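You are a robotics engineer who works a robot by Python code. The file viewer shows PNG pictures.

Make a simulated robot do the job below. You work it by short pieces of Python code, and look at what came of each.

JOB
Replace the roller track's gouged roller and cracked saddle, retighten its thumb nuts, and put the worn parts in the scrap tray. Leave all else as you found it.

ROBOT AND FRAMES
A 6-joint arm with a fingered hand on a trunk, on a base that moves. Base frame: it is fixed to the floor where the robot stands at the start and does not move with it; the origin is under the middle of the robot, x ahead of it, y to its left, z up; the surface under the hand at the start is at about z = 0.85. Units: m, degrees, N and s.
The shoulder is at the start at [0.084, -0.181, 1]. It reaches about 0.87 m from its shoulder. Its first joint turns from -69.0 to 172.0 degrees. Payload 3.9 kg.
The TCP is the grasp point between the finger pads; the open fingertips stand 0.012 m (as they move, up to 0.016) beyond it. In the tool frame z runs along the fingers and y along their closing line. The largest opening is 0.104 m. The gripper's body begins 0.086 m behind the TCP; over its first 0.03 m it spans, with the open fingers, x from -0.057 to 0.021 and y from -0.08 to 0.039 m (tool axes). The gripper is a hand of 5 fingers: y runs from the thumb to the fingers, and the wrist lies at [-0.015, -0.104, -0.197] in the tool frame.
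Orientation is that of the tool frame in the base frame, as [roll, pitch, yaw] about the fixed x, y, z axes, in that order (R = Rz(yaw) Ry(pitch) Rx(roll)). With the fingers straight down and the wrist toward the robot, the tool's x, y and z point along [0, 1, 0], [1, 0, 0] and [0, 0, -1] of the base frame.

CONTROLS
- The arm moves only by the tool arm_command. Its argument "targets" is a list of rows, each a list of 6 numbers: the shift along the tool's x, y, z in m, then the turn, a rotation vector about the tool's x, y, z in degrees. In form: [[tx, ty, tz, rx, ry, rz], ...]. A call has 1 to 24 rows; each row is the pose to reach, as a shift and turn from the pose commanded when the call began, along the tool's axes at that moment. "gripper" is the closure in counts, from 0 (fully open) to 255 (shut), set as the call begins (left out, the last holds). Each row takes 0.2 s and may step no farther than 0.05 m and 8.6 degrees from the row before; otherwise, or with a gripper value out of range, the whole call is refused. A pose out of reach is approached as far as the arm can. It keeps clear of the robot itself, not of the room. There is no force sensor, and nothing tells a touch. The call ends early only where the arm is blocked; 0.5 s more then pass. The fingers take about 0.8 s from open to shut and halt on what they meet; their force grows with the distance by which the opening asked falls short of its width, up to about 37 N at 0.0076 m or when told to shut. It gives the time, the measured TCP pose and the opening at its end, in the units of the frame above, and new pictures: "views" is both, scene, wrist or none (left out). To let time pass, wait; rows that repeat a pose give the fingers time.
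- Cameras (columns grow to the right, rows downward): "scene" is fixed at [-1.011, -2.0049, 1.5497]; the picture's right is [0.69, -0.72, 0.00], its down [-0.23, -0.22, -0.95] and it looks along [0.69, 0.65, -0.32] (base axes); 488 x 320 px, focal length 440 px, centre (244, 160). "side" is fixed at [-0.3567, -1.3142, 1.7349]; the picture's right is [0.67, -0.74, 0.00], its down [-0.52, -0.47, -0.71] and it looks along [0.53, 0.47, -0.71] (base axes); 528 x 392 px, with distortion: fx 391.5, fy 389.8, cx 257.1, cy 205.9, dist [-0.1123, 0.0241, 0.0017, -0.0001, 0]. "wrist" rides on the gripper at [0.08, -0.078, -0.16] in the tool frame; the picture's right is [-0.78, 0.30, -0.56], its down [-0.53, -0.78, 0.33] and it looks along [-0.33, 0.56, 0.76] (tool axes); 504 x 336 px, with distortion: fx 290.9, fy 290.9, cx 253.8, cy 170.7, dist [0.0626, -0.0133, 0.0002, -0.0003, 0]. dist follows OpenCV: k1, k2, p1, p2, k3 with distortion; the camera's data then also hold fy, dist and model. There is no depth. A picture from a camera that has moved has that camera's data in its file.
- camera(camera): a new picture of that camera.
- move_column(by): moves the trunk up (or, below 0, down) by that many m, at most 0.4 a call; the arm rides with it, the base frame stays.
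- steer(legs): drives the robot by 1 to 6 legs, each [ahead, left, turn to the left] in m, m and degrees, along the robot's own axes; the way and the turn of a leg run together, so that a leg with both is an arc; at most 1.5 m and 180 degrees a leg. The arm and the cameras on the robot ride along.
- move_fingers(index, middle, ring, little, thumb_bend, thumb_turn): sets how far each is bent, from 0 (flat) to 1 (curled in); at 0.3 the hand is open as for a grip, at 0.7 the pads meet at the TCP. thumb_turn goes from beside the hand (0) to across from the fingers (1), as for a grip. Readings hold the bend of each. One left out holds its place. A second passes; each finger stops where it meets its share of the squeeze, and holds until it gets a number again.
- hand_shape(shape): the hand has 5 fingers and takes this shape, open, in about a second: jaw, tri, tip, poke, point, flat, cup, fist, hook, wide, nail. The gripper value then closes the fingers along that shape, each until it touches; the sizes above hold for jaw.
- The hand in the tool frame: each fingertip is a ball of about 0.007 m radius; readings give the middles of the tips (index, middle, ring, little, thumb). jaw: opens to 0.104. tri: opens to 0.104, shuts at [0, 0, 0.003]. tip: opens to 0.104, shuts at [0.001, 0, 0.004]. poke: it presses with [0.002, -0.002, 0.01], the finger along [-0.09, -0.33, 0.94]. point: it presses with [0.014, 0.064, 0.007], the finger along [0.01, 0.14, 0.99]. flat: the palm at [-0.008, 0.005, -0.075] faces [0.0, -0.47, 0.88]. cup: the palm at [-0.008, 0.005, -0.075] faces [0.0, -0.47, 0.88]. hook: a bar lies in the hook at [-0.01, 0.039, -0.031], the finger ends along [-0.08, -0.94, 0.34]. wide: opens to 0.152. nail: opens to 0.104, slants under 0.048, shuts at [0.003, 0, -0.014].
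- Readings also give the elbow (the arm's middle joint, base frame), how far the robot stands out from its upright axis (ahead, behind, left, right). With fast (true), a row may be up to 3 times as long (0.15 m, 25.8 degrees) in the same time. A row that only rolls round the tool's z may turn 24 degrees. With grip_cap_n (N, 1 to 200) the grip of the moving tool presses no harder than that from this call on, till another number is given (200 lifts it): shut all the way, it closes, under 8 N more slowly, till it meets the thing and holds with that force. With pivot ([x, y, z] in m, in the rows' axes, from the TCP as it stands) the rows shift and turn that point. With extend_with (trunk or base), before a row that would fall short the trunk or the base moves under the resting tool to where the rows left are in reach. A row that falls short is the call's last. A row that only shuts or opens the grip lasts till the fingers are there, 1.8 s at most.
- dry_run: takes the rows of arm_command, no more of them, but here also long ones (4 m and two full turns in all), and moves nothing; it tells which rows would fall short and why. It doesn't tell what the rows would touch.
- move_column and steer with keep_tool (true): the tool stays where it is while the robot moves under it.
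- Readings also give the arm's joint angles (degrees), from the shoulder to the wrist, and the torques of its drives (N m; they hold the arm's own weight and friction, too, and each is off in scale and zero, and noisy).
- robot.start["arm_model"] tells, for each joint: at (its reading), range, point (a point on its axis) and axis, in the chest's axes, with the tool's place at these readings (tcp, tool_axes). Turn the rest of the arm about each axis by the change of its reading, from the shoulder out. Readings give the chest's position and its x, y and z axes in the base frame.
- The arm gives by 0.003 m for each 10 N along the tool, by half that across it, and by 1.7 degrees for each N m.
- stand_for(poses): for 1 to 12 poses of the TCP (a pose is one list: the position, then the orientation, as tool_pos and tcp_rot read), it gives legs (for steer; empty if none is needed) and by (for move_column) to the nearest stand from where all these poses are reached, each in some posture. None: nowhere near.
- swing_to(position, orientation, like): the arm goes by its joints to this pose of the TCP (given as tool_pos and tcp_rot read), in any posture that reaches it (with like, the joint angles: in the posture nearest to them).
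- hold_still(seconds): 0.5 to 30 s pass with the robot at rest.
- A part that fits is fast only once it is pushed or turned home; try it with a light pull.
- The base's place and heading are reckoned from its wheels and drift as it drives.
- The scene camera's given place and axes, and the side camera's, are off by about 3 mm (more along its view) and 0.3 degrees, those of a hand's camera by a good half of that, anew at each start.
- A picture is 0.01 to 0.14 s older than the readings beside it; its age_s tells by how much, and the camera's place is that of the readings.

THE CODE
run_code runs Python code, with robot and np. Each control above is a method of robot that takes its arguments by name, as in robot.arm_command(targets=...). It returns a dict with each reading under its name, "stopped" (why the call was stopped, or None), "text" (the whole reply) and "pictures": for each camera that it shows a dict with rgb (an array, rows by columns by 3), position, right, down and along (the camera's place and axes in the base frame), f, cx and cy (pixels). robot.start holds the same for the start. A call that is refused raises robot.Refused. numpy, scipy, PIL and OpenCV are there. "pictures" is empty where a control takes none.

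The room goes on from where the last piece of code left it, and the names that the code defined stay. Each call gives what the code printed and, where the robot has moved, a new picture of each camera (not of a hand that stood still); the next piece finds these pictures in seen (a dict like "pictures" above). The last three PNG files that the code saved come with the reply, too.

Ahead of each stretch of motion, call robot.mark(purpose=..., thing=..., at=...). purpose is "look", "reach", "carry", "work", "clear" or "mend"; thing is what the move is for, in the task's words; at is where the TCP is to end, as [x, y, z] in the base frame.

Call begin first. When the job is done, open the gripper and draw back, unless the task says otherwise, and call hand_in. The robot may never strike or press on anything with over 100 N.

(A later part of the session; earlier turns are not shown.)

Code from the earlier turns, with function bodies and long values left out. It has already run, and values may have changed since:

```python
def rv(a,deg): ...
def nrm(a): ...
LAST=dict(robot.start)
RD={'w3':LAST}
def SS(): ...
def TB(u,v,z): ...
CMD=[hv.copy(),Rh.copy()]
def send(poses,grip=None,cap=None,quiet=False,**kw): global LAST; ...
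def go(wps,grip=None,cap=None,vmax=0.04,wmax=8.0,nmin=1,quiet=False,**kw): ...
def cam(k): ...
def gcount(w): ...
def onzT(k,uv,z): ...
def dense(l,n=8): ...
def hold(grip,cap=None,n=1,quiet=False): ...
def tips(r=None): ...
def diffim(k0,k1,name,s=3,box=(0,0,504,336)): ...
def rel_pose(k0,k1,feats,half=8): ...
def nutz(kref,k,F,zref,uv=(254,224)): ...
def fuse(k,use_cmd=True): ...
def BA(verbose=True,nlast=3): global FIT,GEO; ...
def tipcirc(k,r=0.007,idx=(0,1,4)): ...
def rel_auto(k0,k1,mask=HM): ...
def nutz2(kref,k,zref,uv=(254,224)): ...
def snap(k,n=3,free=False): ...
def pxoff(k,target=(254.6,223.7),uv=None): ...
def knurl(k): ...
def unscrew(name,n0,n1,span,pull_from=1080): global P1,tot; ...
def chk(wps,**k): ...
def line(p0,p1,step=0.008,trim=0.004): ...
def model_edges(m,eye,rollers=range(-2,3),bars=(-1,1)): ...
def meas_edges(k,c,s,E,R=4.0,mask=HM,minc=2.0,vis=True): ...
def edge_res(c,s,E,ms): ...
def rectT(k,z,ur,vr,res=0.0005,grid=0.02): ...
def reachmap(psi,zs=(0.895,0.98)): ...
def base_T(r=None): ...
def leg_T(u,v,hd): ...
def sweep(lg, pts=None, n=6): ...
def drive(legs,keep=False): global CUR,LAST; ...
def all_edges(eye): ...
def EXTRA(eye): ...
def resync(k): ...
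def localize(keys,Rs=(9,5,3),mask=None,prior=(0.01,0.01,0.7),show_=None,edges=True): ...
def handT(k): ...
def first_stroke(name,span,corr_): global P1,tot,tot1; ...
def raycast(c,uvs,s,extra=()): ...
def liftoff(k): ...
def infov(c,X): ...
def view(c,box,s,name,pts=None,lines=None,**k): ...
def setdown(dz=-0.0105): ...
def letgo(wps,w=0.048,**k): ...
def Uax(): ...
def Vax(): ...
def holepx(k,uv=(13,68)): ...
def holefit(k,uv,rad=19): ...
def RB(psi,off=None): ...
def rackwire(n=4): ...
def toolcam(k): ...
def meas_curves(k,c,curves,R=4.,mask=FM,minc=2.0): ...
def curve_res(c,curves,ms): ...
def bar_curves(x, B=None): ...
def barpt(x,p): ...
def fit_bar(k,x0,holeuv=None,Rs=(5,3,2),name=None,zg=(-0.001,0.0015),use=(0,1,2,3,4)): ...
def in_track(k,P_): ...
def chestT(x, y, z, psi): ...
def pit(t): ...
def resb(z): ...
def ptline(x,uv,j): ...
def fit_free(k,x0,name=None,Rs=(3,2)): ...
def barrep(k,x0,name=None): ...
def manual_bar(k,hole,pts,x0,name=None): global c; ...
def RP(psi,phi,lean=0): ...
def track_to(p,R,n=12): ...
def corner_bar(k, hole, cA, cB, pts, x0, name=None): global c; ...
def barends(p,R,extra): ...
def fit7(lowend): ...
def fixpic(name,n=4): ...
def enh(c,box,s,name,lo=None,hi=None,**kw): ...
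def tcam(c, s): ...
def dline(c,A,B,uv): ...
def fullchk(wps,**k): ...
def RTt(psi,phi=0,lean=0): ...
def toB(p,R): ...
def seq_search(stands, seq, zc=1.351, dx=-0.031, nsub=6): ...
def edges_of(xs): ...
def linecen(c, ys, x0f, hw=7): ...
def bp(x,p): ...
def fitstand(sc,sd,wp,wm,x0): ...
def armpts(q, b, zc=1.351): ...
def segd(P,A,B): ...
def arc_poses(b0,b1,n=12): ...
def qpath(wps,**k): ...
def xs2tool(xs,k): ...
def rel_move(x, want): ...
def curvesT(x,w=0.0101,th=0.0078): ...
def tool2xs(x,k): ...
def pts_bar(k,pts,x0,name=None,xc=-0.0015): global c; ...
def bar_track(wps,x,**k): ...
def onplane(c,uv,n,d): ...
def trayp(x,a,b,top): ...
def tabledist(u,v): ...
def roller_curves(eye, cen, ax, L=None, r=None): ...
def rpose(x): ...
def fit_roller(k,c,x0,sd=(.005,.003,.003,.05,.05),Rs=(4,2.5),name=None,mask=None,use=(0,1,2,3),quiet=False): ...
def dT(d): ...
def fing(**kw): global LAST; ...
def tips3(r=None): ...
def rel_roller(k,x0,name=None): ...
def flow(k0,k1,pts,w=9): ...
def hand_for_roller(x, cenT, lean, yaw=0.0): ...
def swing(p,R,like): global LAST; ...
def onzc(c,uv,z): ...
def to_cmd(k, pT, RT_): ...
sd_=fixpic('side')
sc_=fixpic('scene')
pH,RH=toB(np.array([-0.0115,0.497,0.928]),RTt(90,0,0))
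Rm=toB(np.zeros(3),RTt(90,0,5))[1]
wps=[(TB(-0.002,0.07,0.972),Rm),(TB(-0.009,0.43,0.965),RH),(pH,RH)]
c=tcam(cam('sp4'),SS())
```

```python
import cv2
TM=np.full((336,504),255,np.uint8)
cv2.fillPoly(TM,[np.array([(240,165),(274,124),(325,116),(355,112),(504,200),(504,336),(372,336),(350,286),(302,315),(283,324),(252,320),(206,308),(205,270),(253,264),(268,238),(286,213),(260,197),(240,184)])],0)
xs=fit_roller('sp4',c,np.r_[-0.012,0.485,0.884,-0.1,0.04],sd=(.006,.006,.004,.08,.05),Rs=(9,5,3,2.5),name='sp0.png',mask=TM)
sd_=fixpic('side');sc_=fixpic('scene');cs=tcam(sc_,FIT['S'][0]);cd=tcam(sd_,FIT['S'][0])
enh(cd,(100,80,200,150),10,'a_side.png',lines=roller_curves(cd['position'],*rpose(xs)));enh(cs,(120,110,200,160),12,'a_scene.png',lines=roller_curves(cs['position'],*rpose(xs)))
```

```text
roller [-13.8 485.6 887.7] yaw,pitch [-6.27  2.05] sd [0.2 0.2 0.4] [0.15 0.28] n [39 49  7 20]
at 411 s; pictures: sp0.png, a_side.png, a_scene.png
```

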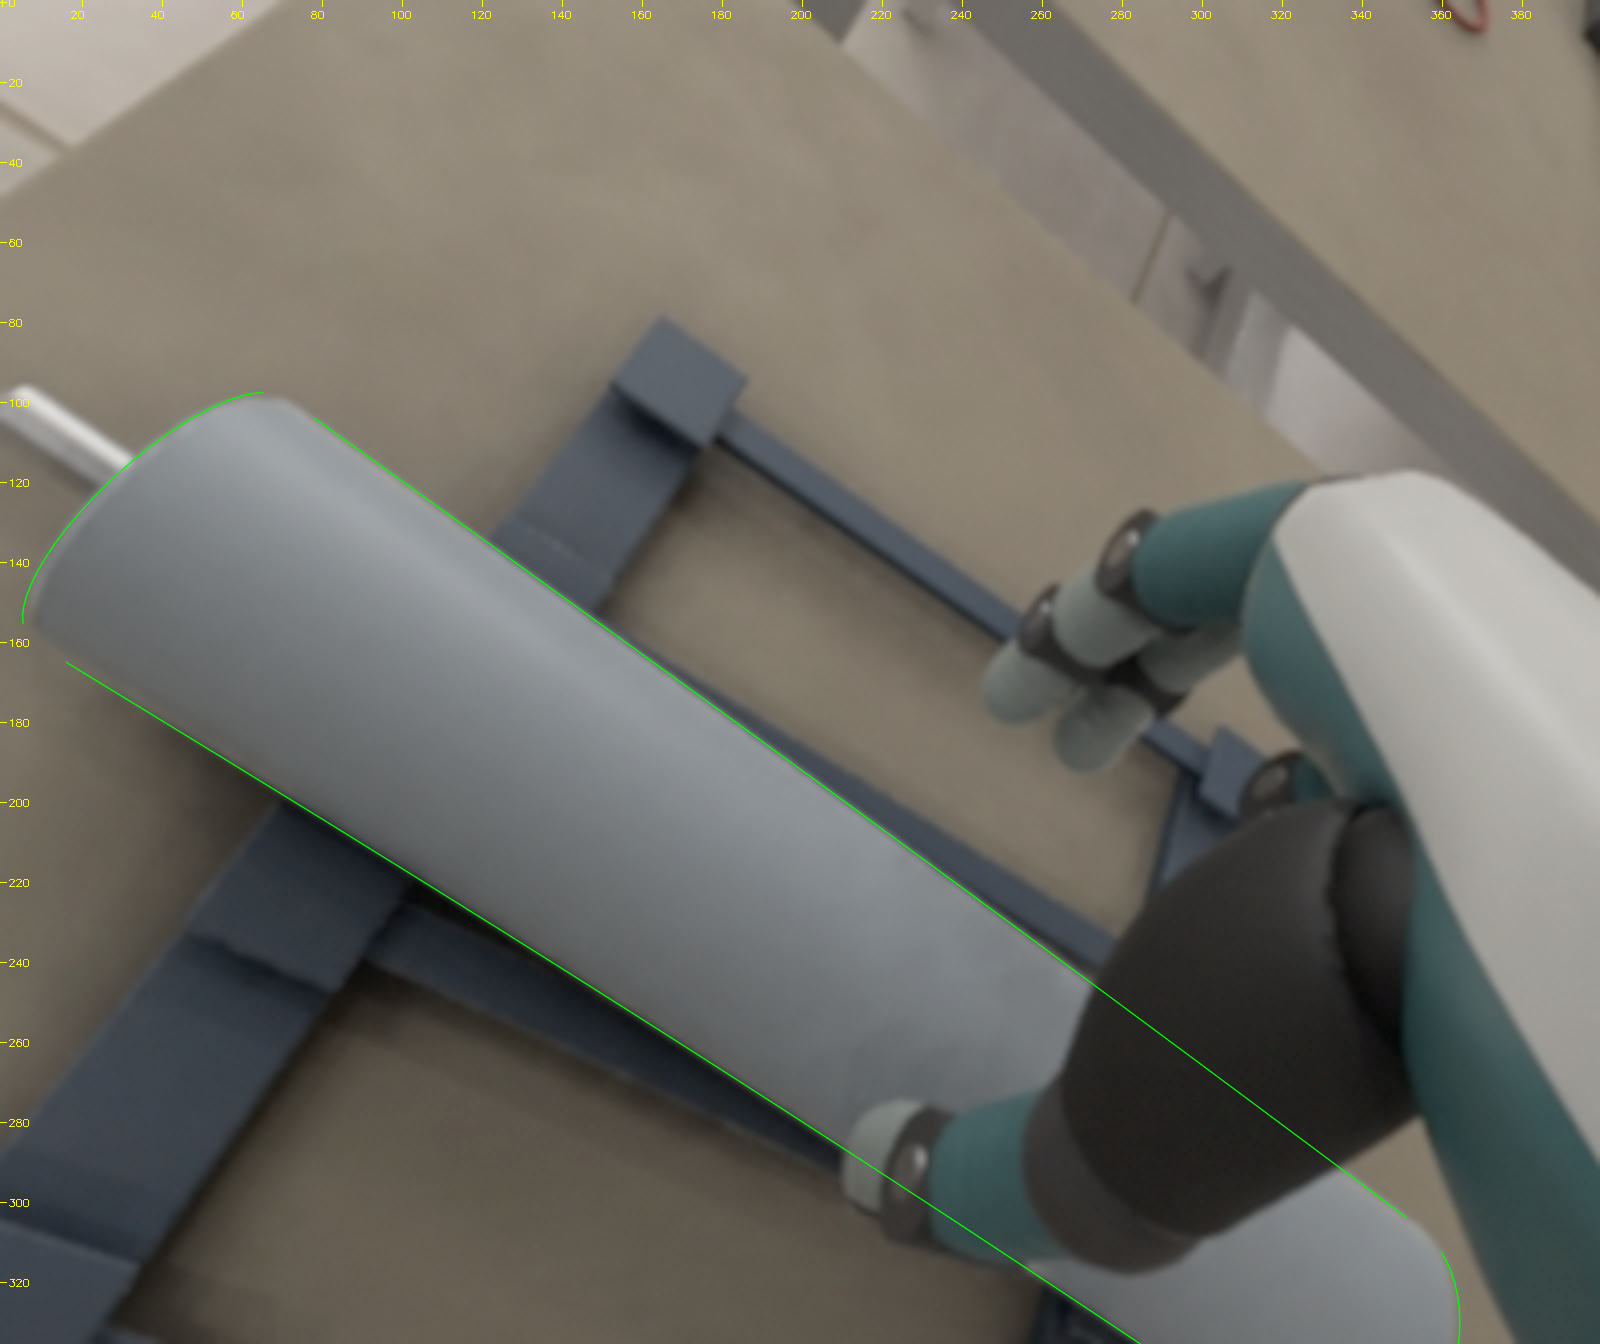

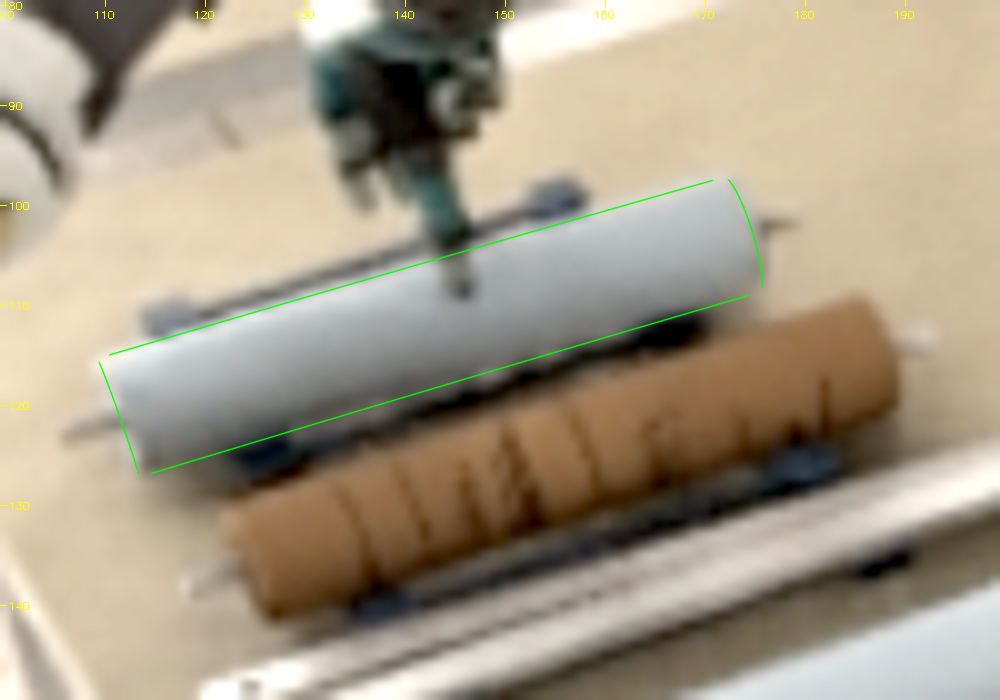

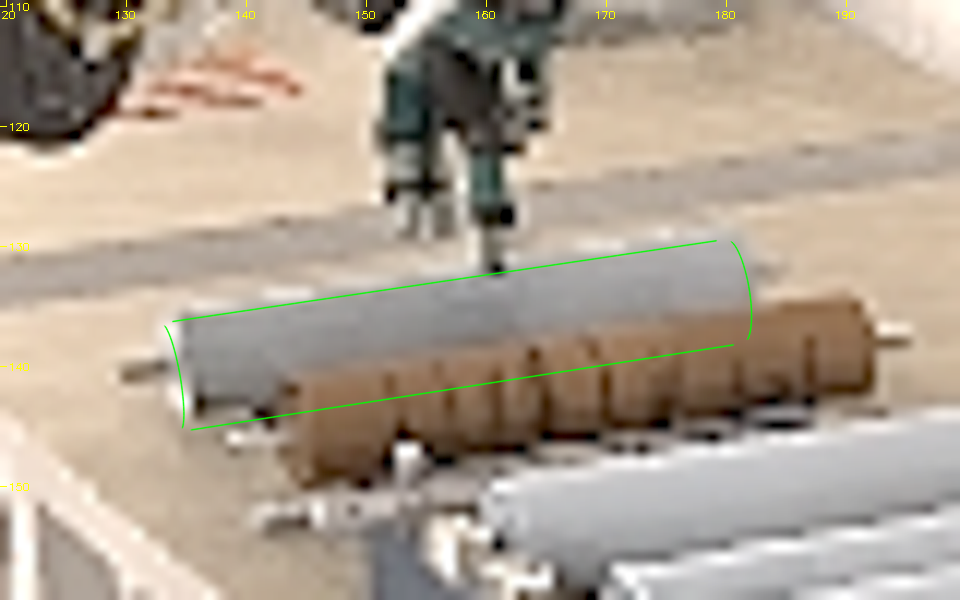

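```python
cen=np.array([-0.0132,0.4865,0.8853]);ax=nrm(np.array([1,np.tan(np.radians(-6.2)),np.tan(np.radians(2.4))]))
def R_for_axis(ax,lean=0):
    X=-ax;Y=nrm(np.cross([0,0,-1.],X));Z=np.cross(X,Y);return np.c_[X,Y,Z]@rv([1,0,0],lean)
Rg=R_for_axis(ax);print(np.round(Rg,3))
pT=cen-Rg@np.array([0,0.0008,0.0])
p,R=to_cmd('sp4',pT,Rg)
go([(p+[0,0,0.026],R),(p,R)],vmax=0.02)
snap('sp5',n=2,free=True)
def rel_roller(k,x0,name=None,Rs=(5,3,2),sd=(.005,.002,.004,.05,.1),mask=None):
    x=fit_roller(k,toolcam(k),x0,sd=sd,name=name,mask=TM if mask is None else mask,Rs=Rs);T=tips(RD[k]);cen,ax=rpose(x)
    print('  tips vs axis',np.round([(t-cen)-ax*((t-cen)@ax) for t in T],4)[:,1:].tolist(),'world ends',np.round(in_track(k,[cen+ax*0.152,cen-ax*0.152]),4).tolist());return x
xr=rel_roller('sp5',np.array([0,0.0008,0,0,0]),name='sp1.png')
```

```text
[[-0.993  0.108  0.041]
 [ 0.108  0.994 -0.004]
 [-0.042  0.    -0.999]]
t 412.3 stop None dp mm [-0.5  0.2  0.4] dr [-0.   0.1  0.4] w 0.067 at [-0.0144  0.4868  0.8863]
roller [-0.1 -0.3 -0.7] yaw,pitch [ 0.27 -0.06] sd [0.2 0.3 0.9] [0.21 0.55] n [28 46 15  0]
  tips vs axis [[0.0415, 0.0056], [0.0425, 0.0049], [-0.0416, 0.0039]] world ends [[-0.1646, 0.5031, 0.8808], [0.1372, 0.4693, 0.8927]]
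at 412 s; pictures: scene, wrist, side, sp1.png
```

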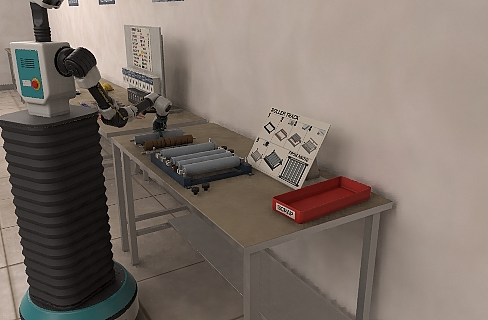

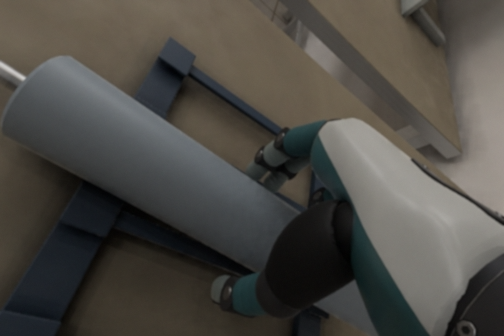

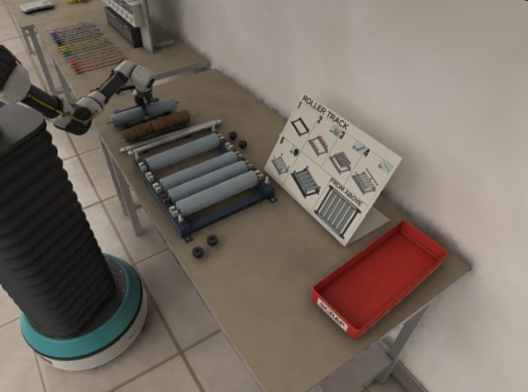

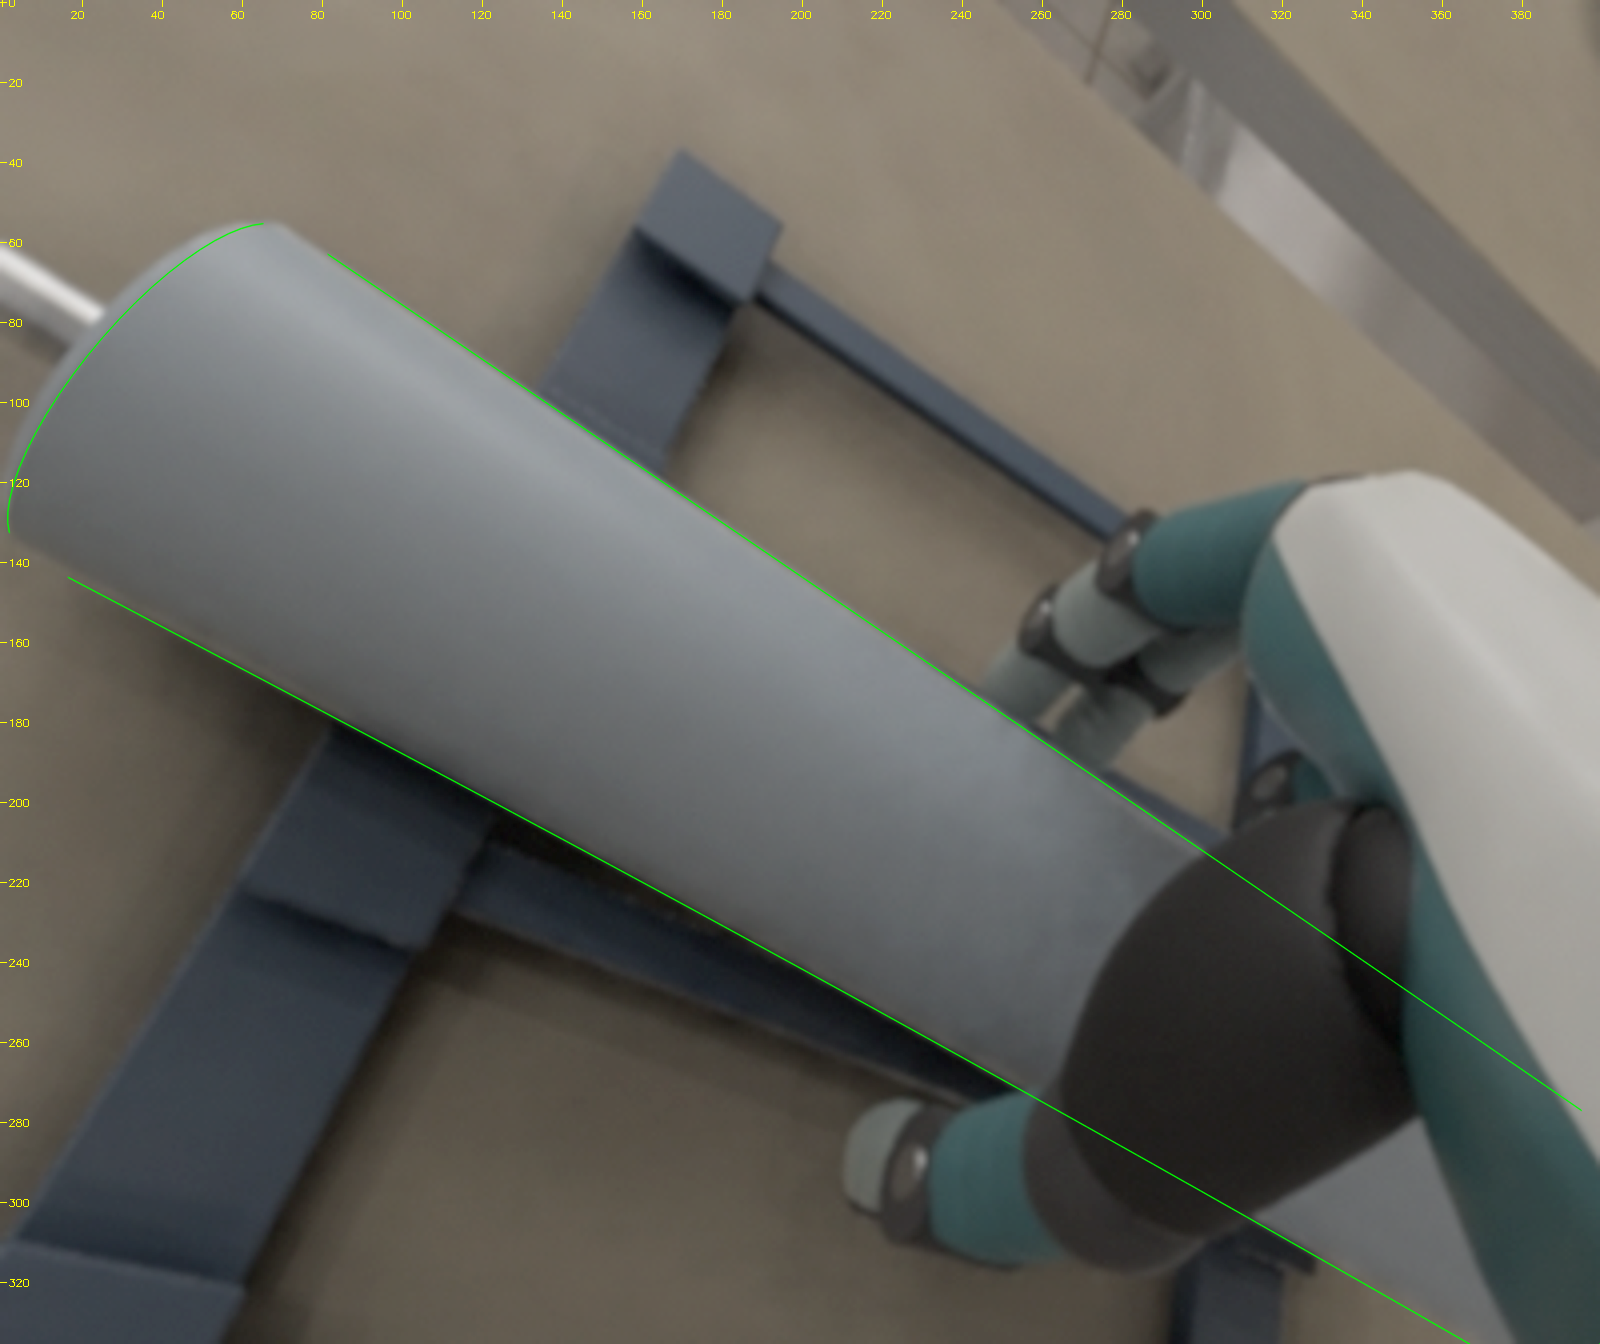

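```python
hold(255,cap=16,n=2)
print(LAST['fingertips'])
robot.mark(purpose='carry',thing='spare roller',at=[float(a) for a in TB(0,0.064,0.908)])
p0=CMD[0].copy();R0=CMD[1].copy()
go([(p0+[0,0,0.03],R0)],vmax=0.015)
snap('sp6',n=2,free=True)
xr=rel_roller('sp6',xr,name='sp1.png');print(LAST['fingertips'])
```

```text
t 414.8 stop None dp mm [-0.4 -1.1 -1.8] dr [-0.1  0.2  0.2] w 0.0432 at [-0.0139  0.4856  0.8841]
[[0.0087, 0.0288, 0.0036], [-0.009, 0.028, 0.0037], [-0.0253, -0.0058, -0.0651], [-0.0369, -0.0058, -0.0698], [-0.0007, -0.0304, 0.0029]]
t 415.9 stop None dp mm [-0.1 -0.5  0.3] dr [-0.   0.1  0.3] w 0.0422 at [-0.0138  0.4863  0.9162]
roller [-0.7 -0.9 -1.6] yaw,pitch [-0.63 -0.26] sd [0.2 0.3 0.9] [0.21 0.53] n [27 34 13  0]
  tips vs axis [[0.0294, 0.0059], [0.0291, 0.0054], [-0.0295, 0.0045]] world ends [[-0.1647, 0.4997, 0.9121], [0.1377, 0.4707, 0.9229]]
[[0.0083, 0.0284, 0.0042], [-0.0081, 0.0282, 0.0038], [-0.0253, -0.0052, -0.065], [-0.0369, -0.0058, -0.0698], [-0.0007, -0.0304, 0.0029]]
at 416 s; pictures: scene, wrist, side, sp1.png
```

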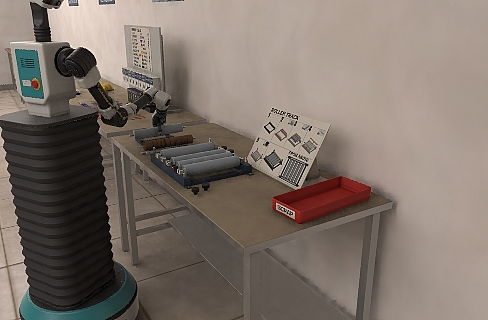

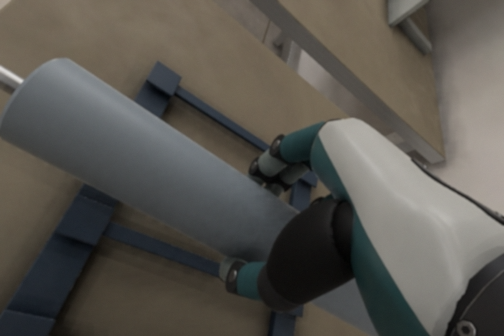

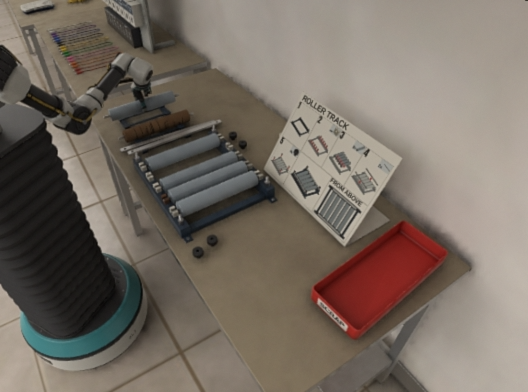

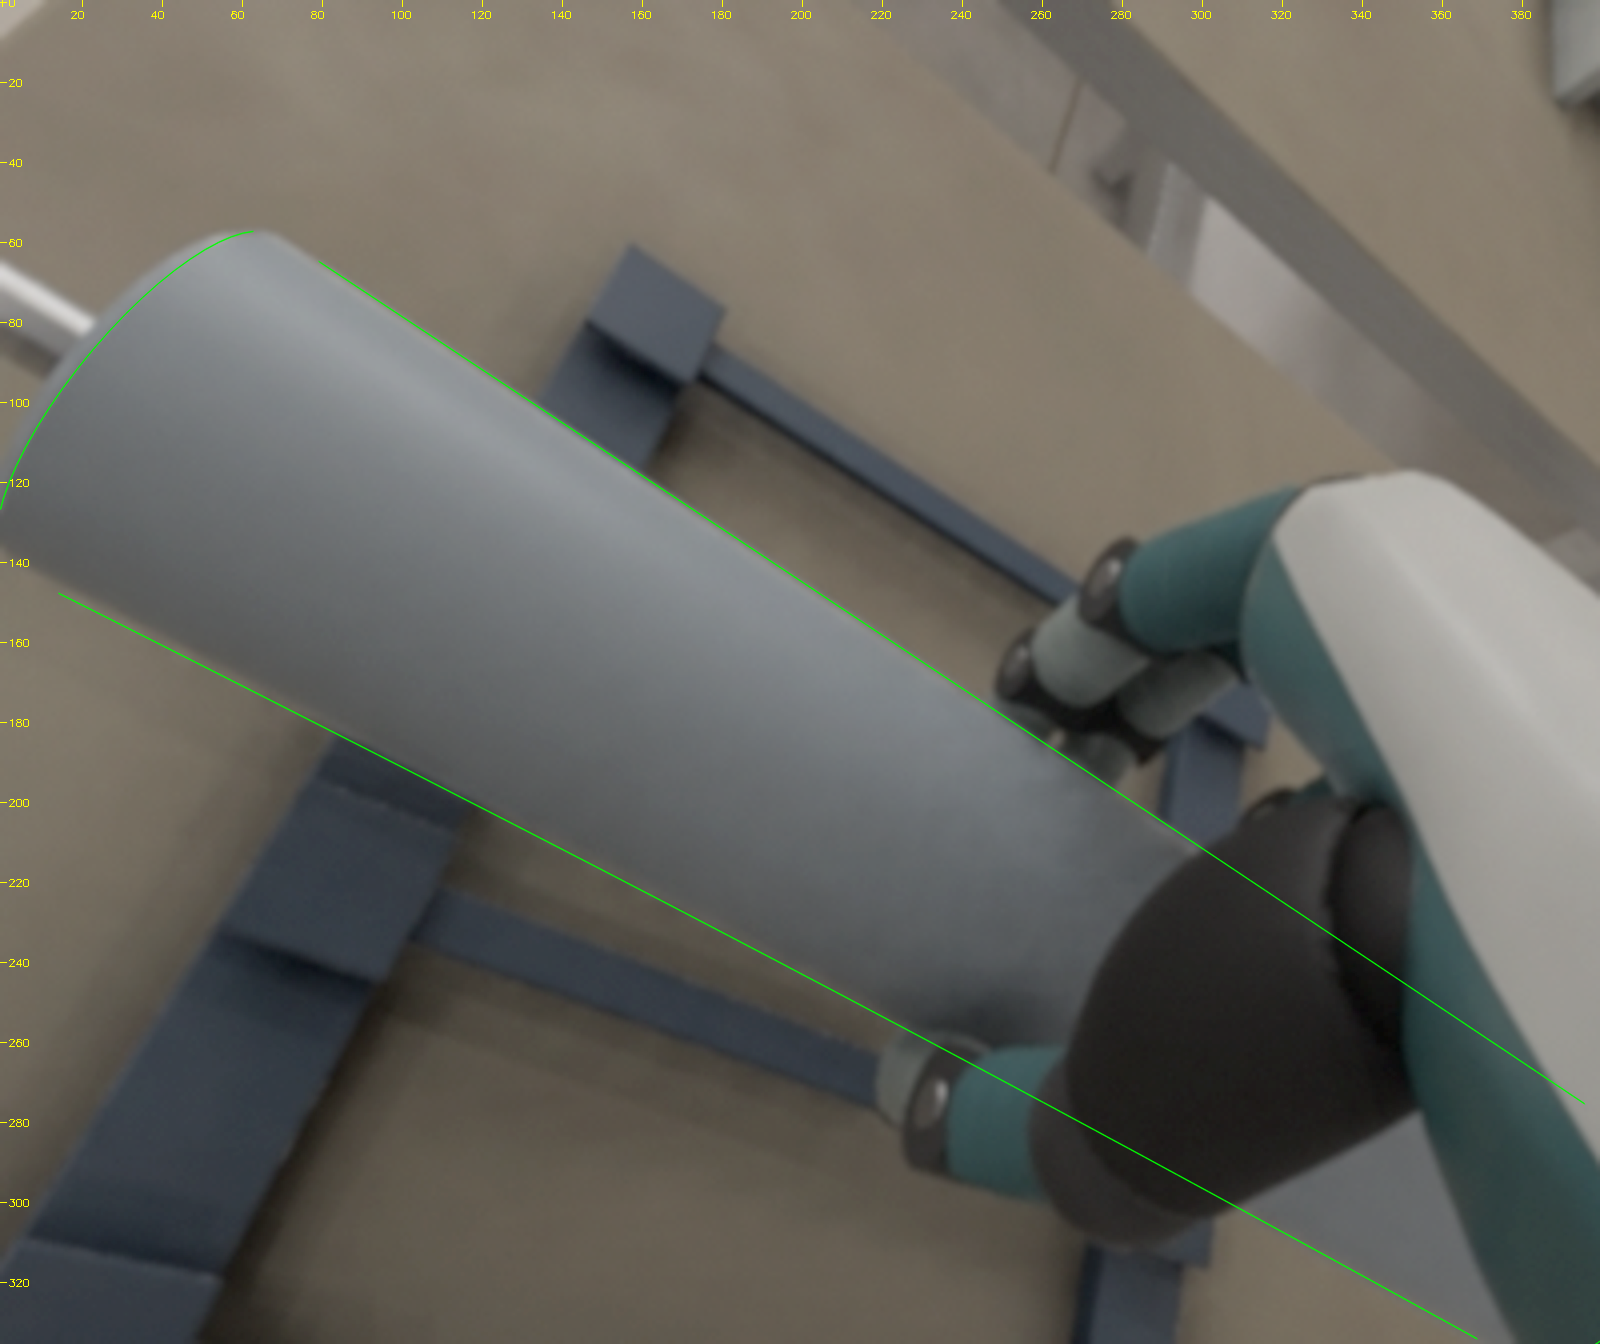

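```python
xr0=xr.copy();xr0[2]=0.0
W=[[-0.010,0.47,0.958],[-0.004,0.40,0.972],[0.0,0.11,0.972],[0.0,0.066,0.958],[0.0,0.064,0.930]]
wps=[toB(*hand_for_roller(xr0,w,0,yaw=y)) for w,y in zip(W,[-4,-2,0,0,0])]
print(chk(wps,vmax=0.036));Q=np.array(qpath(wps,vmax=0.036));print(len(Q),Q.min(0).round(),Q.max(0).round())
assert Q[:,1].max()<80
go(wps,vmax=0.036)
snap('sp7',n=3,free=True)
xr=rel_roller('sp7',xr,name='sp1.png');print(LAST['fingertips'])
```

```text
{'margin': 18.5, 'elbow': -0.043, 'err': 0.0, 'q': [-2.0, 62.0, 86.0, 97.0, -70.0, -70.0]}
15 [ -3.  -5.   0.  77.  24. -95. -70.] [ 33.  66.   0. 100. 100. -69. -46.]
t 419.3 stop None dp mm [-0.2  0.6  1.4] dr [0.  0.1 0.1] w 0.0416 at [-0.0011  0.0655  0.9314]
roller [ 0.1 -1.9 -3.1] yaw,pitch [ 0.37 -0.17] sd [0.2 0.3 0.9] [0.21 0.58] n [27 45 15  0]
  tips vs axis [[0.0302, 0.0073], [0.0293, 0.0073], [-0.0277, 0.0063]] world ends [[-0.1529, 0.066, 0.9335], [0.151, 0.0612, 0.9337]]
[[0.0083, 0.0284, 0.0042], [-0.0092, 0.0274, 0.0042], [-0.0248, -0.0041, -0.0646], [-0.0369, -0.0058, -0.0698], [0.0006, -0.0296, 0.0032]]
at 419 s; pictures: scene, wrist, side, sp1.png
```

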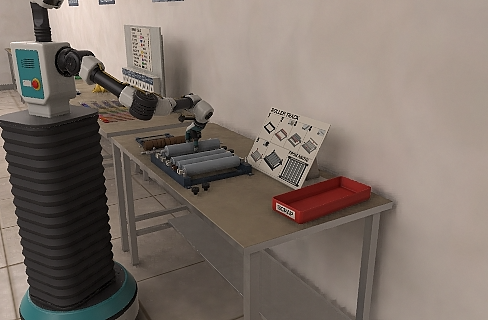

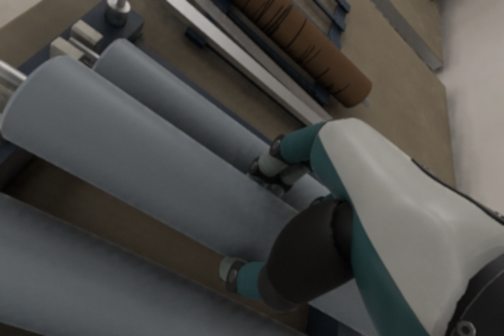

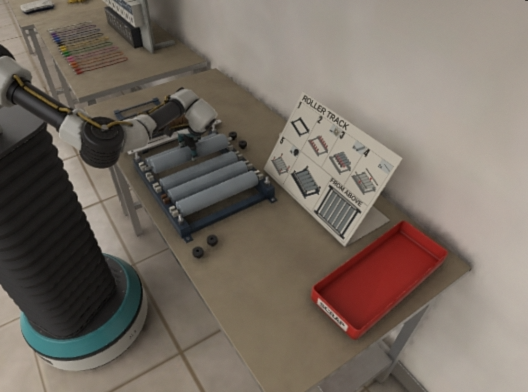

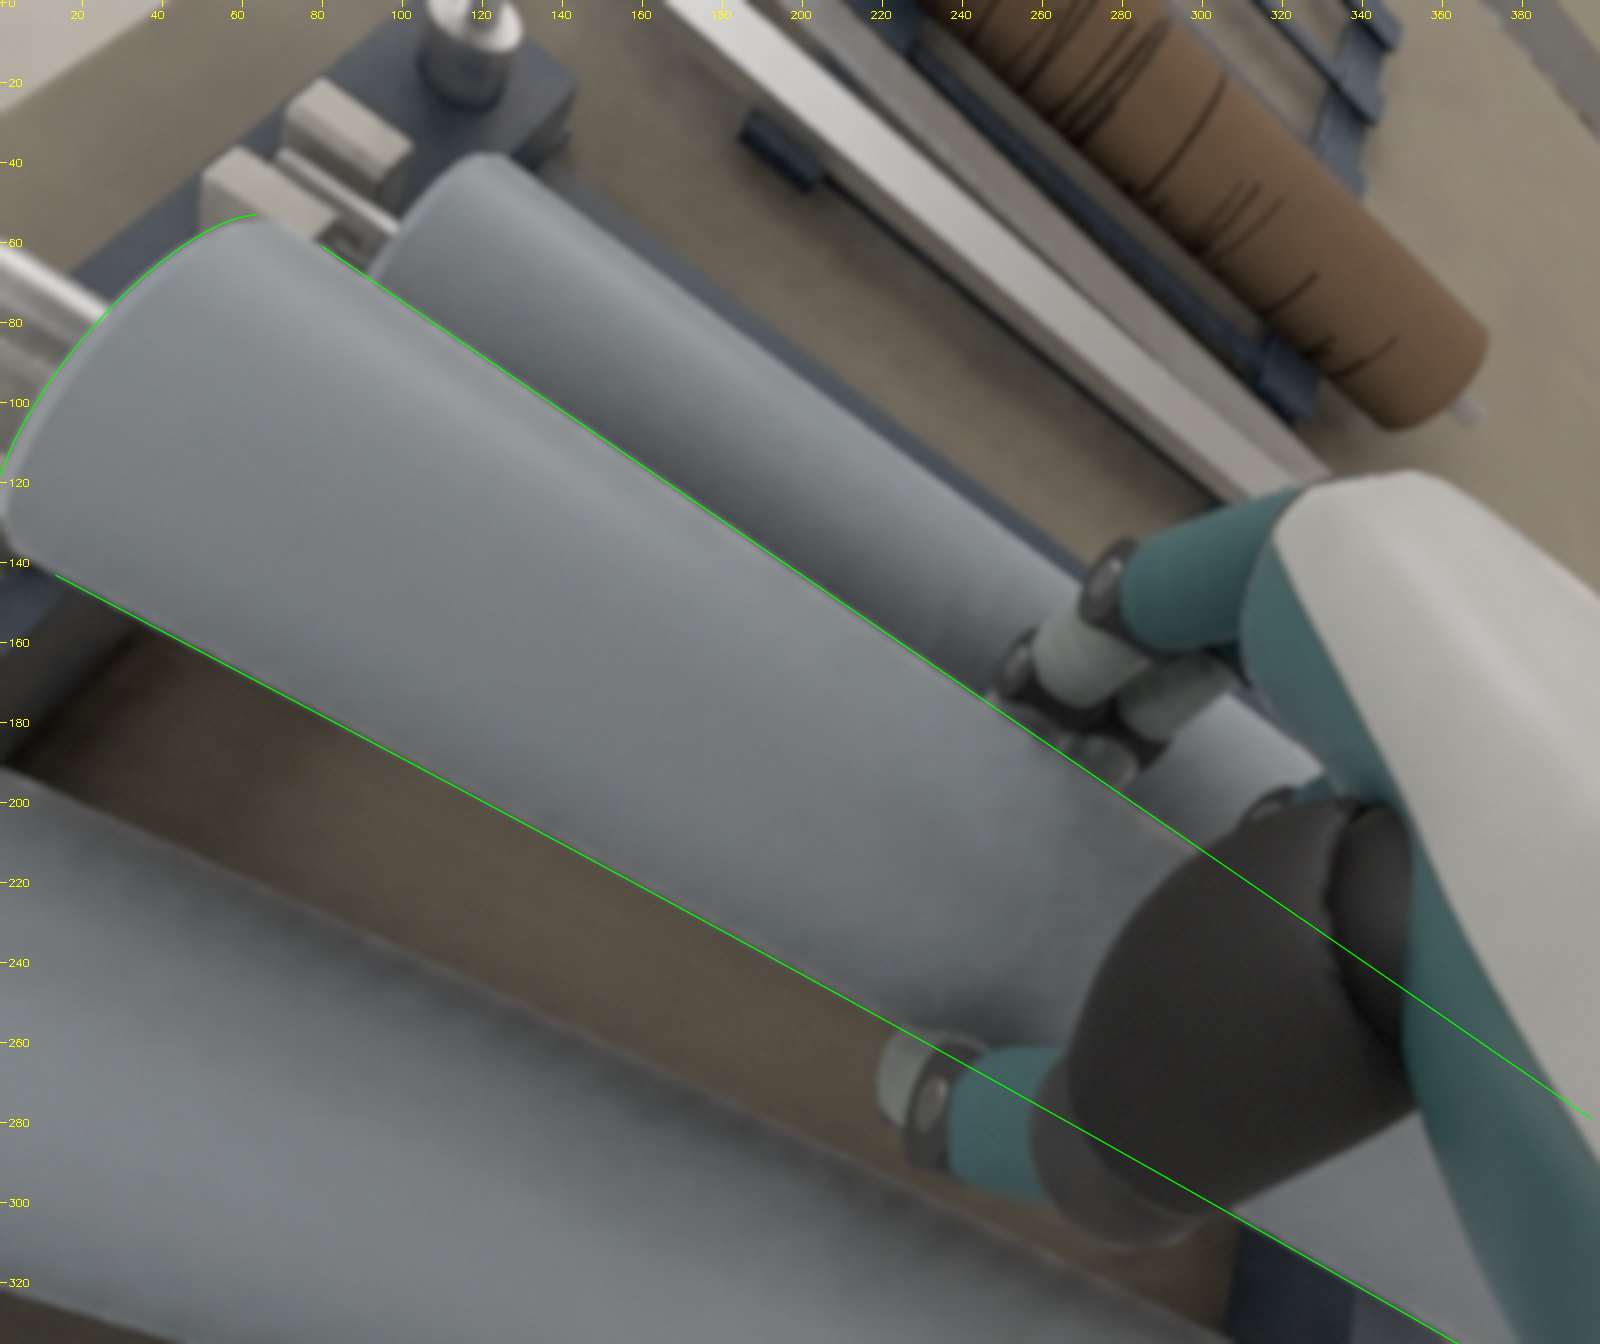

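```python
for uv in [(55,47),(80.5,64),(70,76.5),(45,59),(31.5,70),(58.5,87),(48.5,98),(21,80)]: print(uv,np.round(onzT('sp3',uv,0.904),4))
c3=tcam(cam('sp3'),SS());c7=tcam(cam('sp7'),SS())
print('saddle1 sp3',[np.round(onzT('sp3',uv,0.904),4) for uv in [(96.5,7),(118,24),(88.5,16)]])
print('saddle1 sp7',[np.round(onzT('sp7',uv,0.904),4) for uv in [(59.5,36.5),(83,54),(50,44),(80,19.5),(102.5,36),(71,27.5)]])
for k,cc in (('sp3',c3),('sp7',c7)):
    for v in (0.130,0.0): fit_roller(k,cc,np.r_[0,v,0.8945,0,0],sd=(.003,.003,.0001,.02,.0005),mask=TM,use=(0,1,3) if k=='sp3' else (0,1,3))
view(cam('sp3'),(0,0,168,140),7,'a.png',ticks=10);view(cam('sp7'),(0,0,168,140),7,'b.png',ticks=10)
```

```text
(55, 47) [-0.1605  0.0796  0.904 ]
(80.5, 64) [-0.1447  0.0798  0.904 ]
(70, 76.5) [-0.1441  0.0685  0.904 ]
(45, 59) [-0.1596  0.0691  0.904 ]
(31.5, 70) [-0.1603  0.0585  0.904 ]
(58.5, 87) [-0.1447  0.0585  0.904 ]
(48.5, 98) [-0.1445  0.0491  0.904 ]
(21, 80) [-0.1603  0.0498  0.904 ]
saddle1 sp3 [array([-0.1603,  0.1218,  0.904 ]), array([-0.1446,  0.1215,  0.904 ]), array([-0.1598,  0.1123,  0.904 ])]
saddle1 sp7 [array([-0.1603,  0.1236,  0.904 ]), array([-0.1451,  0.1227,  0.904 ]), array([-0.1604,  0.1148,  0.904 ]), array([-0.1605,  0.1451,  0.904 ]), array([-0.1451,  0.145 ,  0.904 ]), array([-0.1602,  0.135 ,  0.904 ])]
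roller [ -0.5 129.1 894.5] yaw,pitch [ 0.17 -0.  ] sd [0.1 0.2 0.1] [0.16 0.03] n [33 37  0 24]
roller [ -1.4  -0.4 894.6] yaw,pitch [ 0.16 -0.  ] sd [0.2 0.1 0.1] [0.09 0.03] n [45 48  0 10]
roller [ -0.6 130.9 894.5] yaw,pitch [0.01 0.  ] sd [0.1 0.4 0.1] [0.25 0.03] n [ 0 33  0 14]
roller [ -0.    1.6 894.5] yaw,pitch [ 0.07 -0.  ] sd [3.  0.1 0.1] [0.09 0.03] n [ 4 32  0  0]
at 419 s; pictures: a.png, b.png
```

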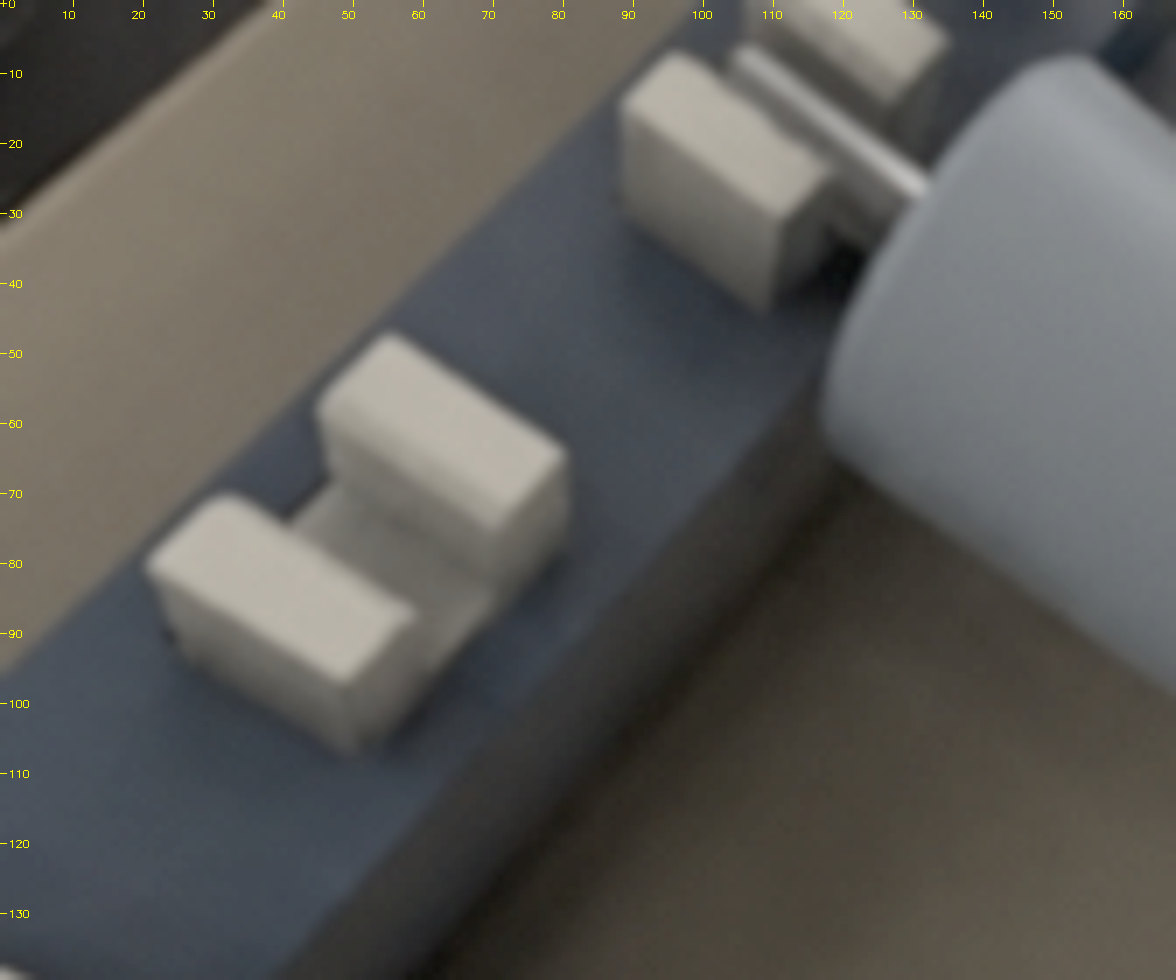

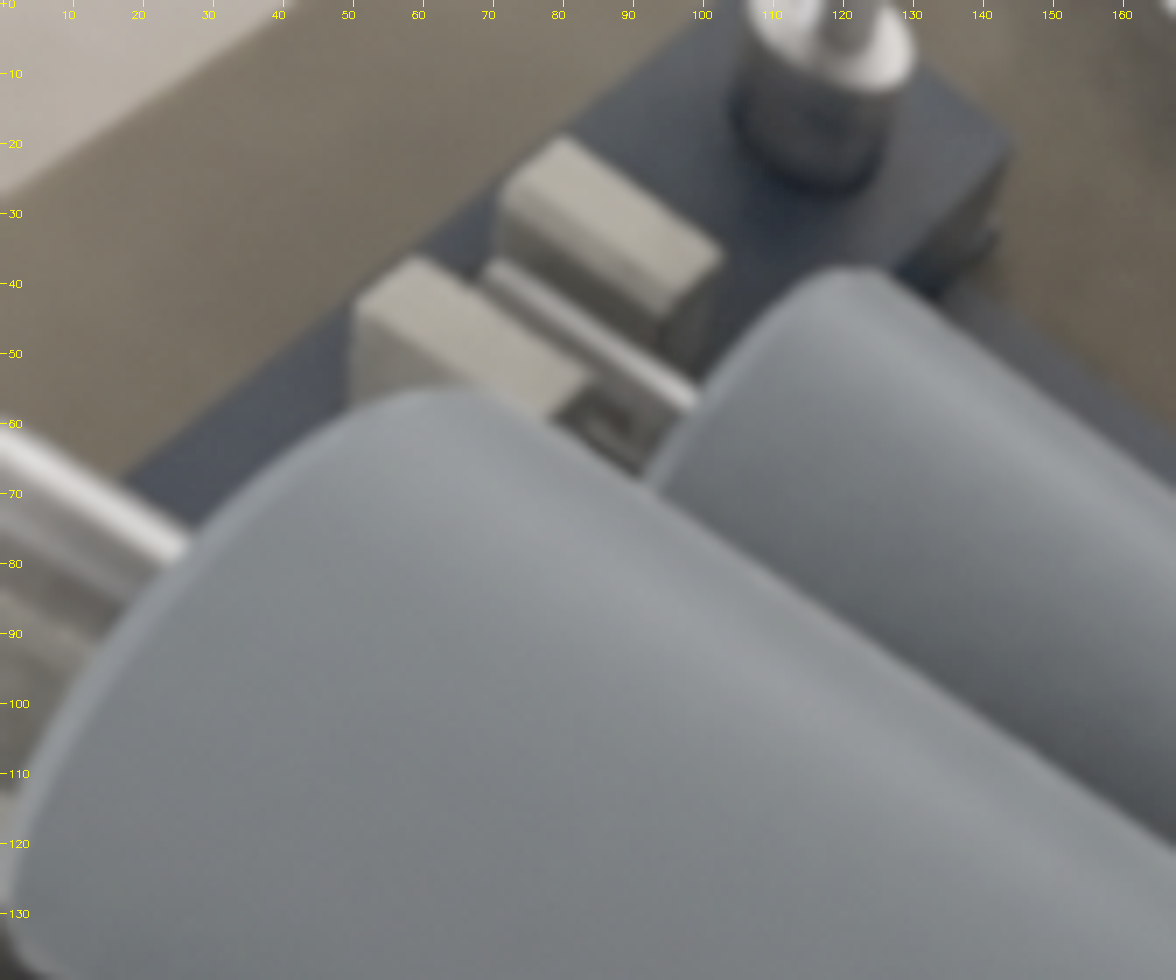

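```python
snap('sp8',n=3,free=True)
xr2=rel_roller('sp8',xr,name=None)
sd_=fixpic('side');sc_=fixpic('scene');cs=tcam(sc_,FIT['S'][0]);cd=tcam(sd_,FIT['S'][0])
cen,ax=rpose(xr2);ph,Rh=handT('sp8');cw=ph+Rh@cen;aw=Rh@ax
def rolw(cc): return roller_curves(cc['position'],cw,aw)+[dense([cw-aw*0.16,cw-aw*0.136],4),dense([cw+aw*0.16,cw+aw*0.136],4)]+[l for v in (0,-0.064) for l in roller_curves(cc['position'],np.array([0,v,0.8945]),np.array([1.,0,0]))]
enh(cd,(130,110,260,200),10,'a_side.png',lines=rolw(cd));enh(cs,(150,125,250,175),12,'a_scene.png',lines=rolw(cs))
```

```text
roller [ 0.1 -1.9 -3.3] yaw,pitch [ 0.41 -0.06] sd [0.2 0.3 0.9] [0.21 0.58] n [27 45 15  0]
  tips vs axis [[0.0303, 0.0075], [0.0294, 0.0074], [-0.0277, 0.0065]] world ends [[-0.1529, 0.0661, 0.9334], [0.151, 0.0611, 0.9341]]
at 419 s; pictures: a_side.png, a_scene.png
```

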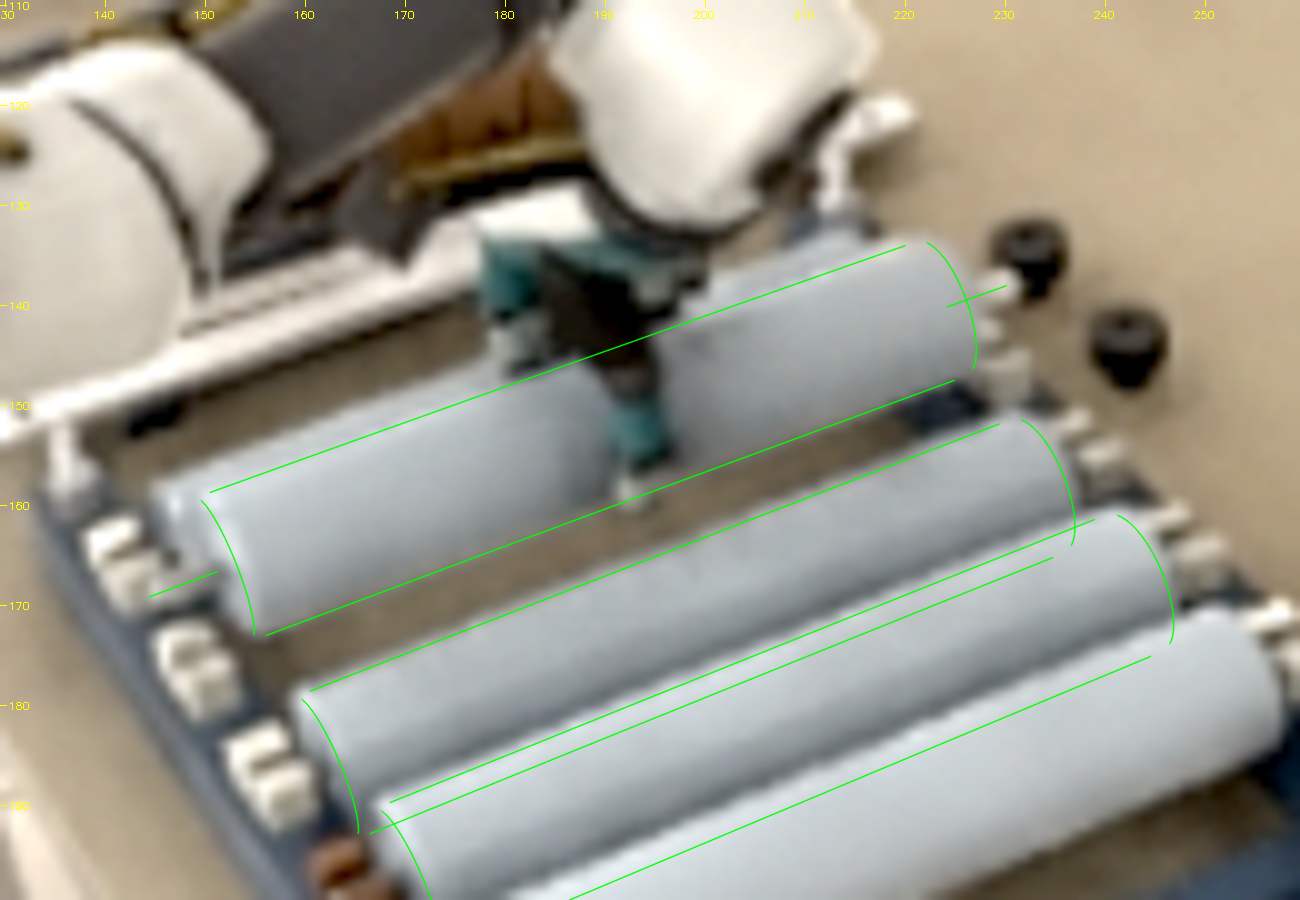

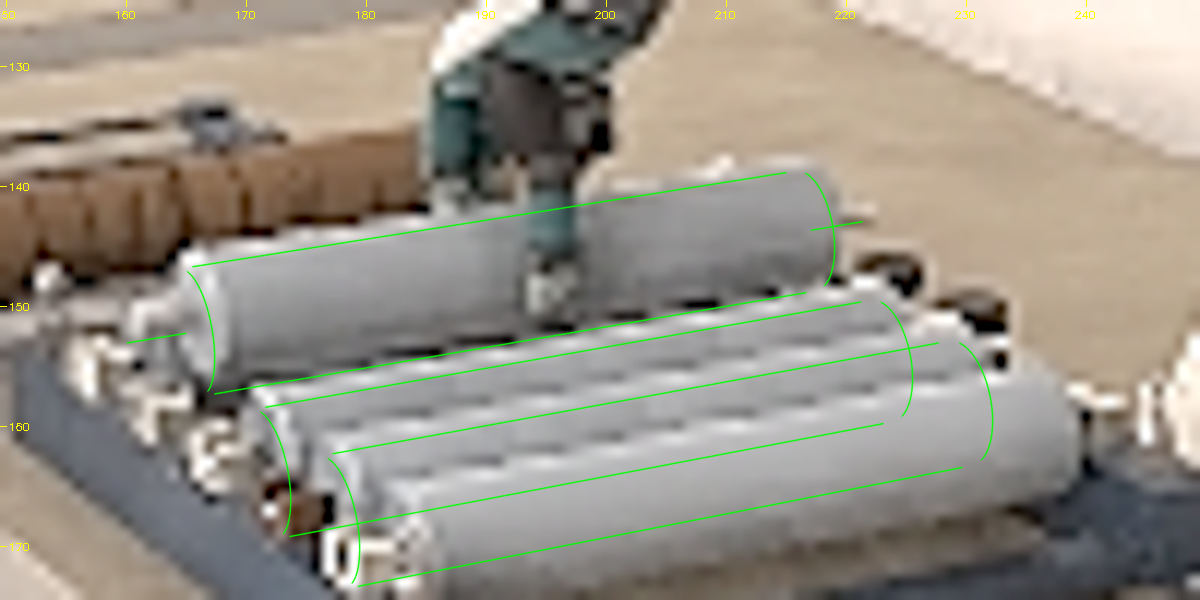

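```python
p0=CMD[0].copy();R1=rv([0,0,1],0.87)@CMD[1];p1=p0+dT([0.0005,0.0012,0])
send([(p1+[0,0,-0.005],R1),(p1+[0,0,-0.013],R1),(p1+[0,0,-0.020],R1),(p1+[0,0,-0.024],R1),(p1+[0,0,-0.026],R1)])
snap('sp9',n=3,free=True)
xr=rel_roller('sp9',xr2,name='sp1.png');print(LAST['fingertips'],LAST['joint torques'],RD['sp8']['joint torques'])
c9=tcam(cam('sp9'),SS())
for v in (0.130,0.0): fit_roller('sp9',c9,np.r_[0,v,0.8945,0,0],sd=(.003,.003,.0001,.02,.0005),mask=TM,use=(1,3))
sd_=fixpic('side');cd=tcam(sd_,FIT['S'][0]);enh(cd,(130,110,260,200),10,'a_side.png')
```

```text
t 420.8 stop None dp mm [-0.7 -1.4  2.4] dr [ 0.4 -0.1 -0.2] w 0.0411 at [-0.0005  0.0646  0.9064]
roller [-0.  -2.8 -3.7] yaw,pitch [0.67 0.58] sd [0.2 0.3 0.9] [0.21 0.57] n [27 45 15  0]
  tips vs axis [[0.0307, 0.0084], [0.0303, 0.0076], [-0.0272, 0.0067]] world ends [[-0.1521, 0.0635, 0.907], [0.1518, 0.0604, 0.9114]]
[[0.0077, 0.028, 0.0048], [-0.0094, 0.0274, 0.0038], [-0.0248, -0.0041, -0.0646], [-0.0369, -0.0058, -0.0698], [0.0001, -0.03, 0.003]] [9.1, 11.48, -0.12, 4.28, 0.54, 0.41, 0.01] [8.28, 15.15, -0.01, 3.44, 0.18, 0.37, 0.04]
roller [  0.3 130.1 894.5] yaw,pitch [0.06 0.  ] sd [0.1 0.4 0.1] [0.26 0.03] n [ 0 32  0 22]
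roller [  0.    0.  894.5] yaw,pitch [0. 0.] sd [3.  3.  0.1] [1.15 0.03] n [0 0 0 0]
at 421 s; pictures: scene, wrist, side, sp1.png, a_side.png
```

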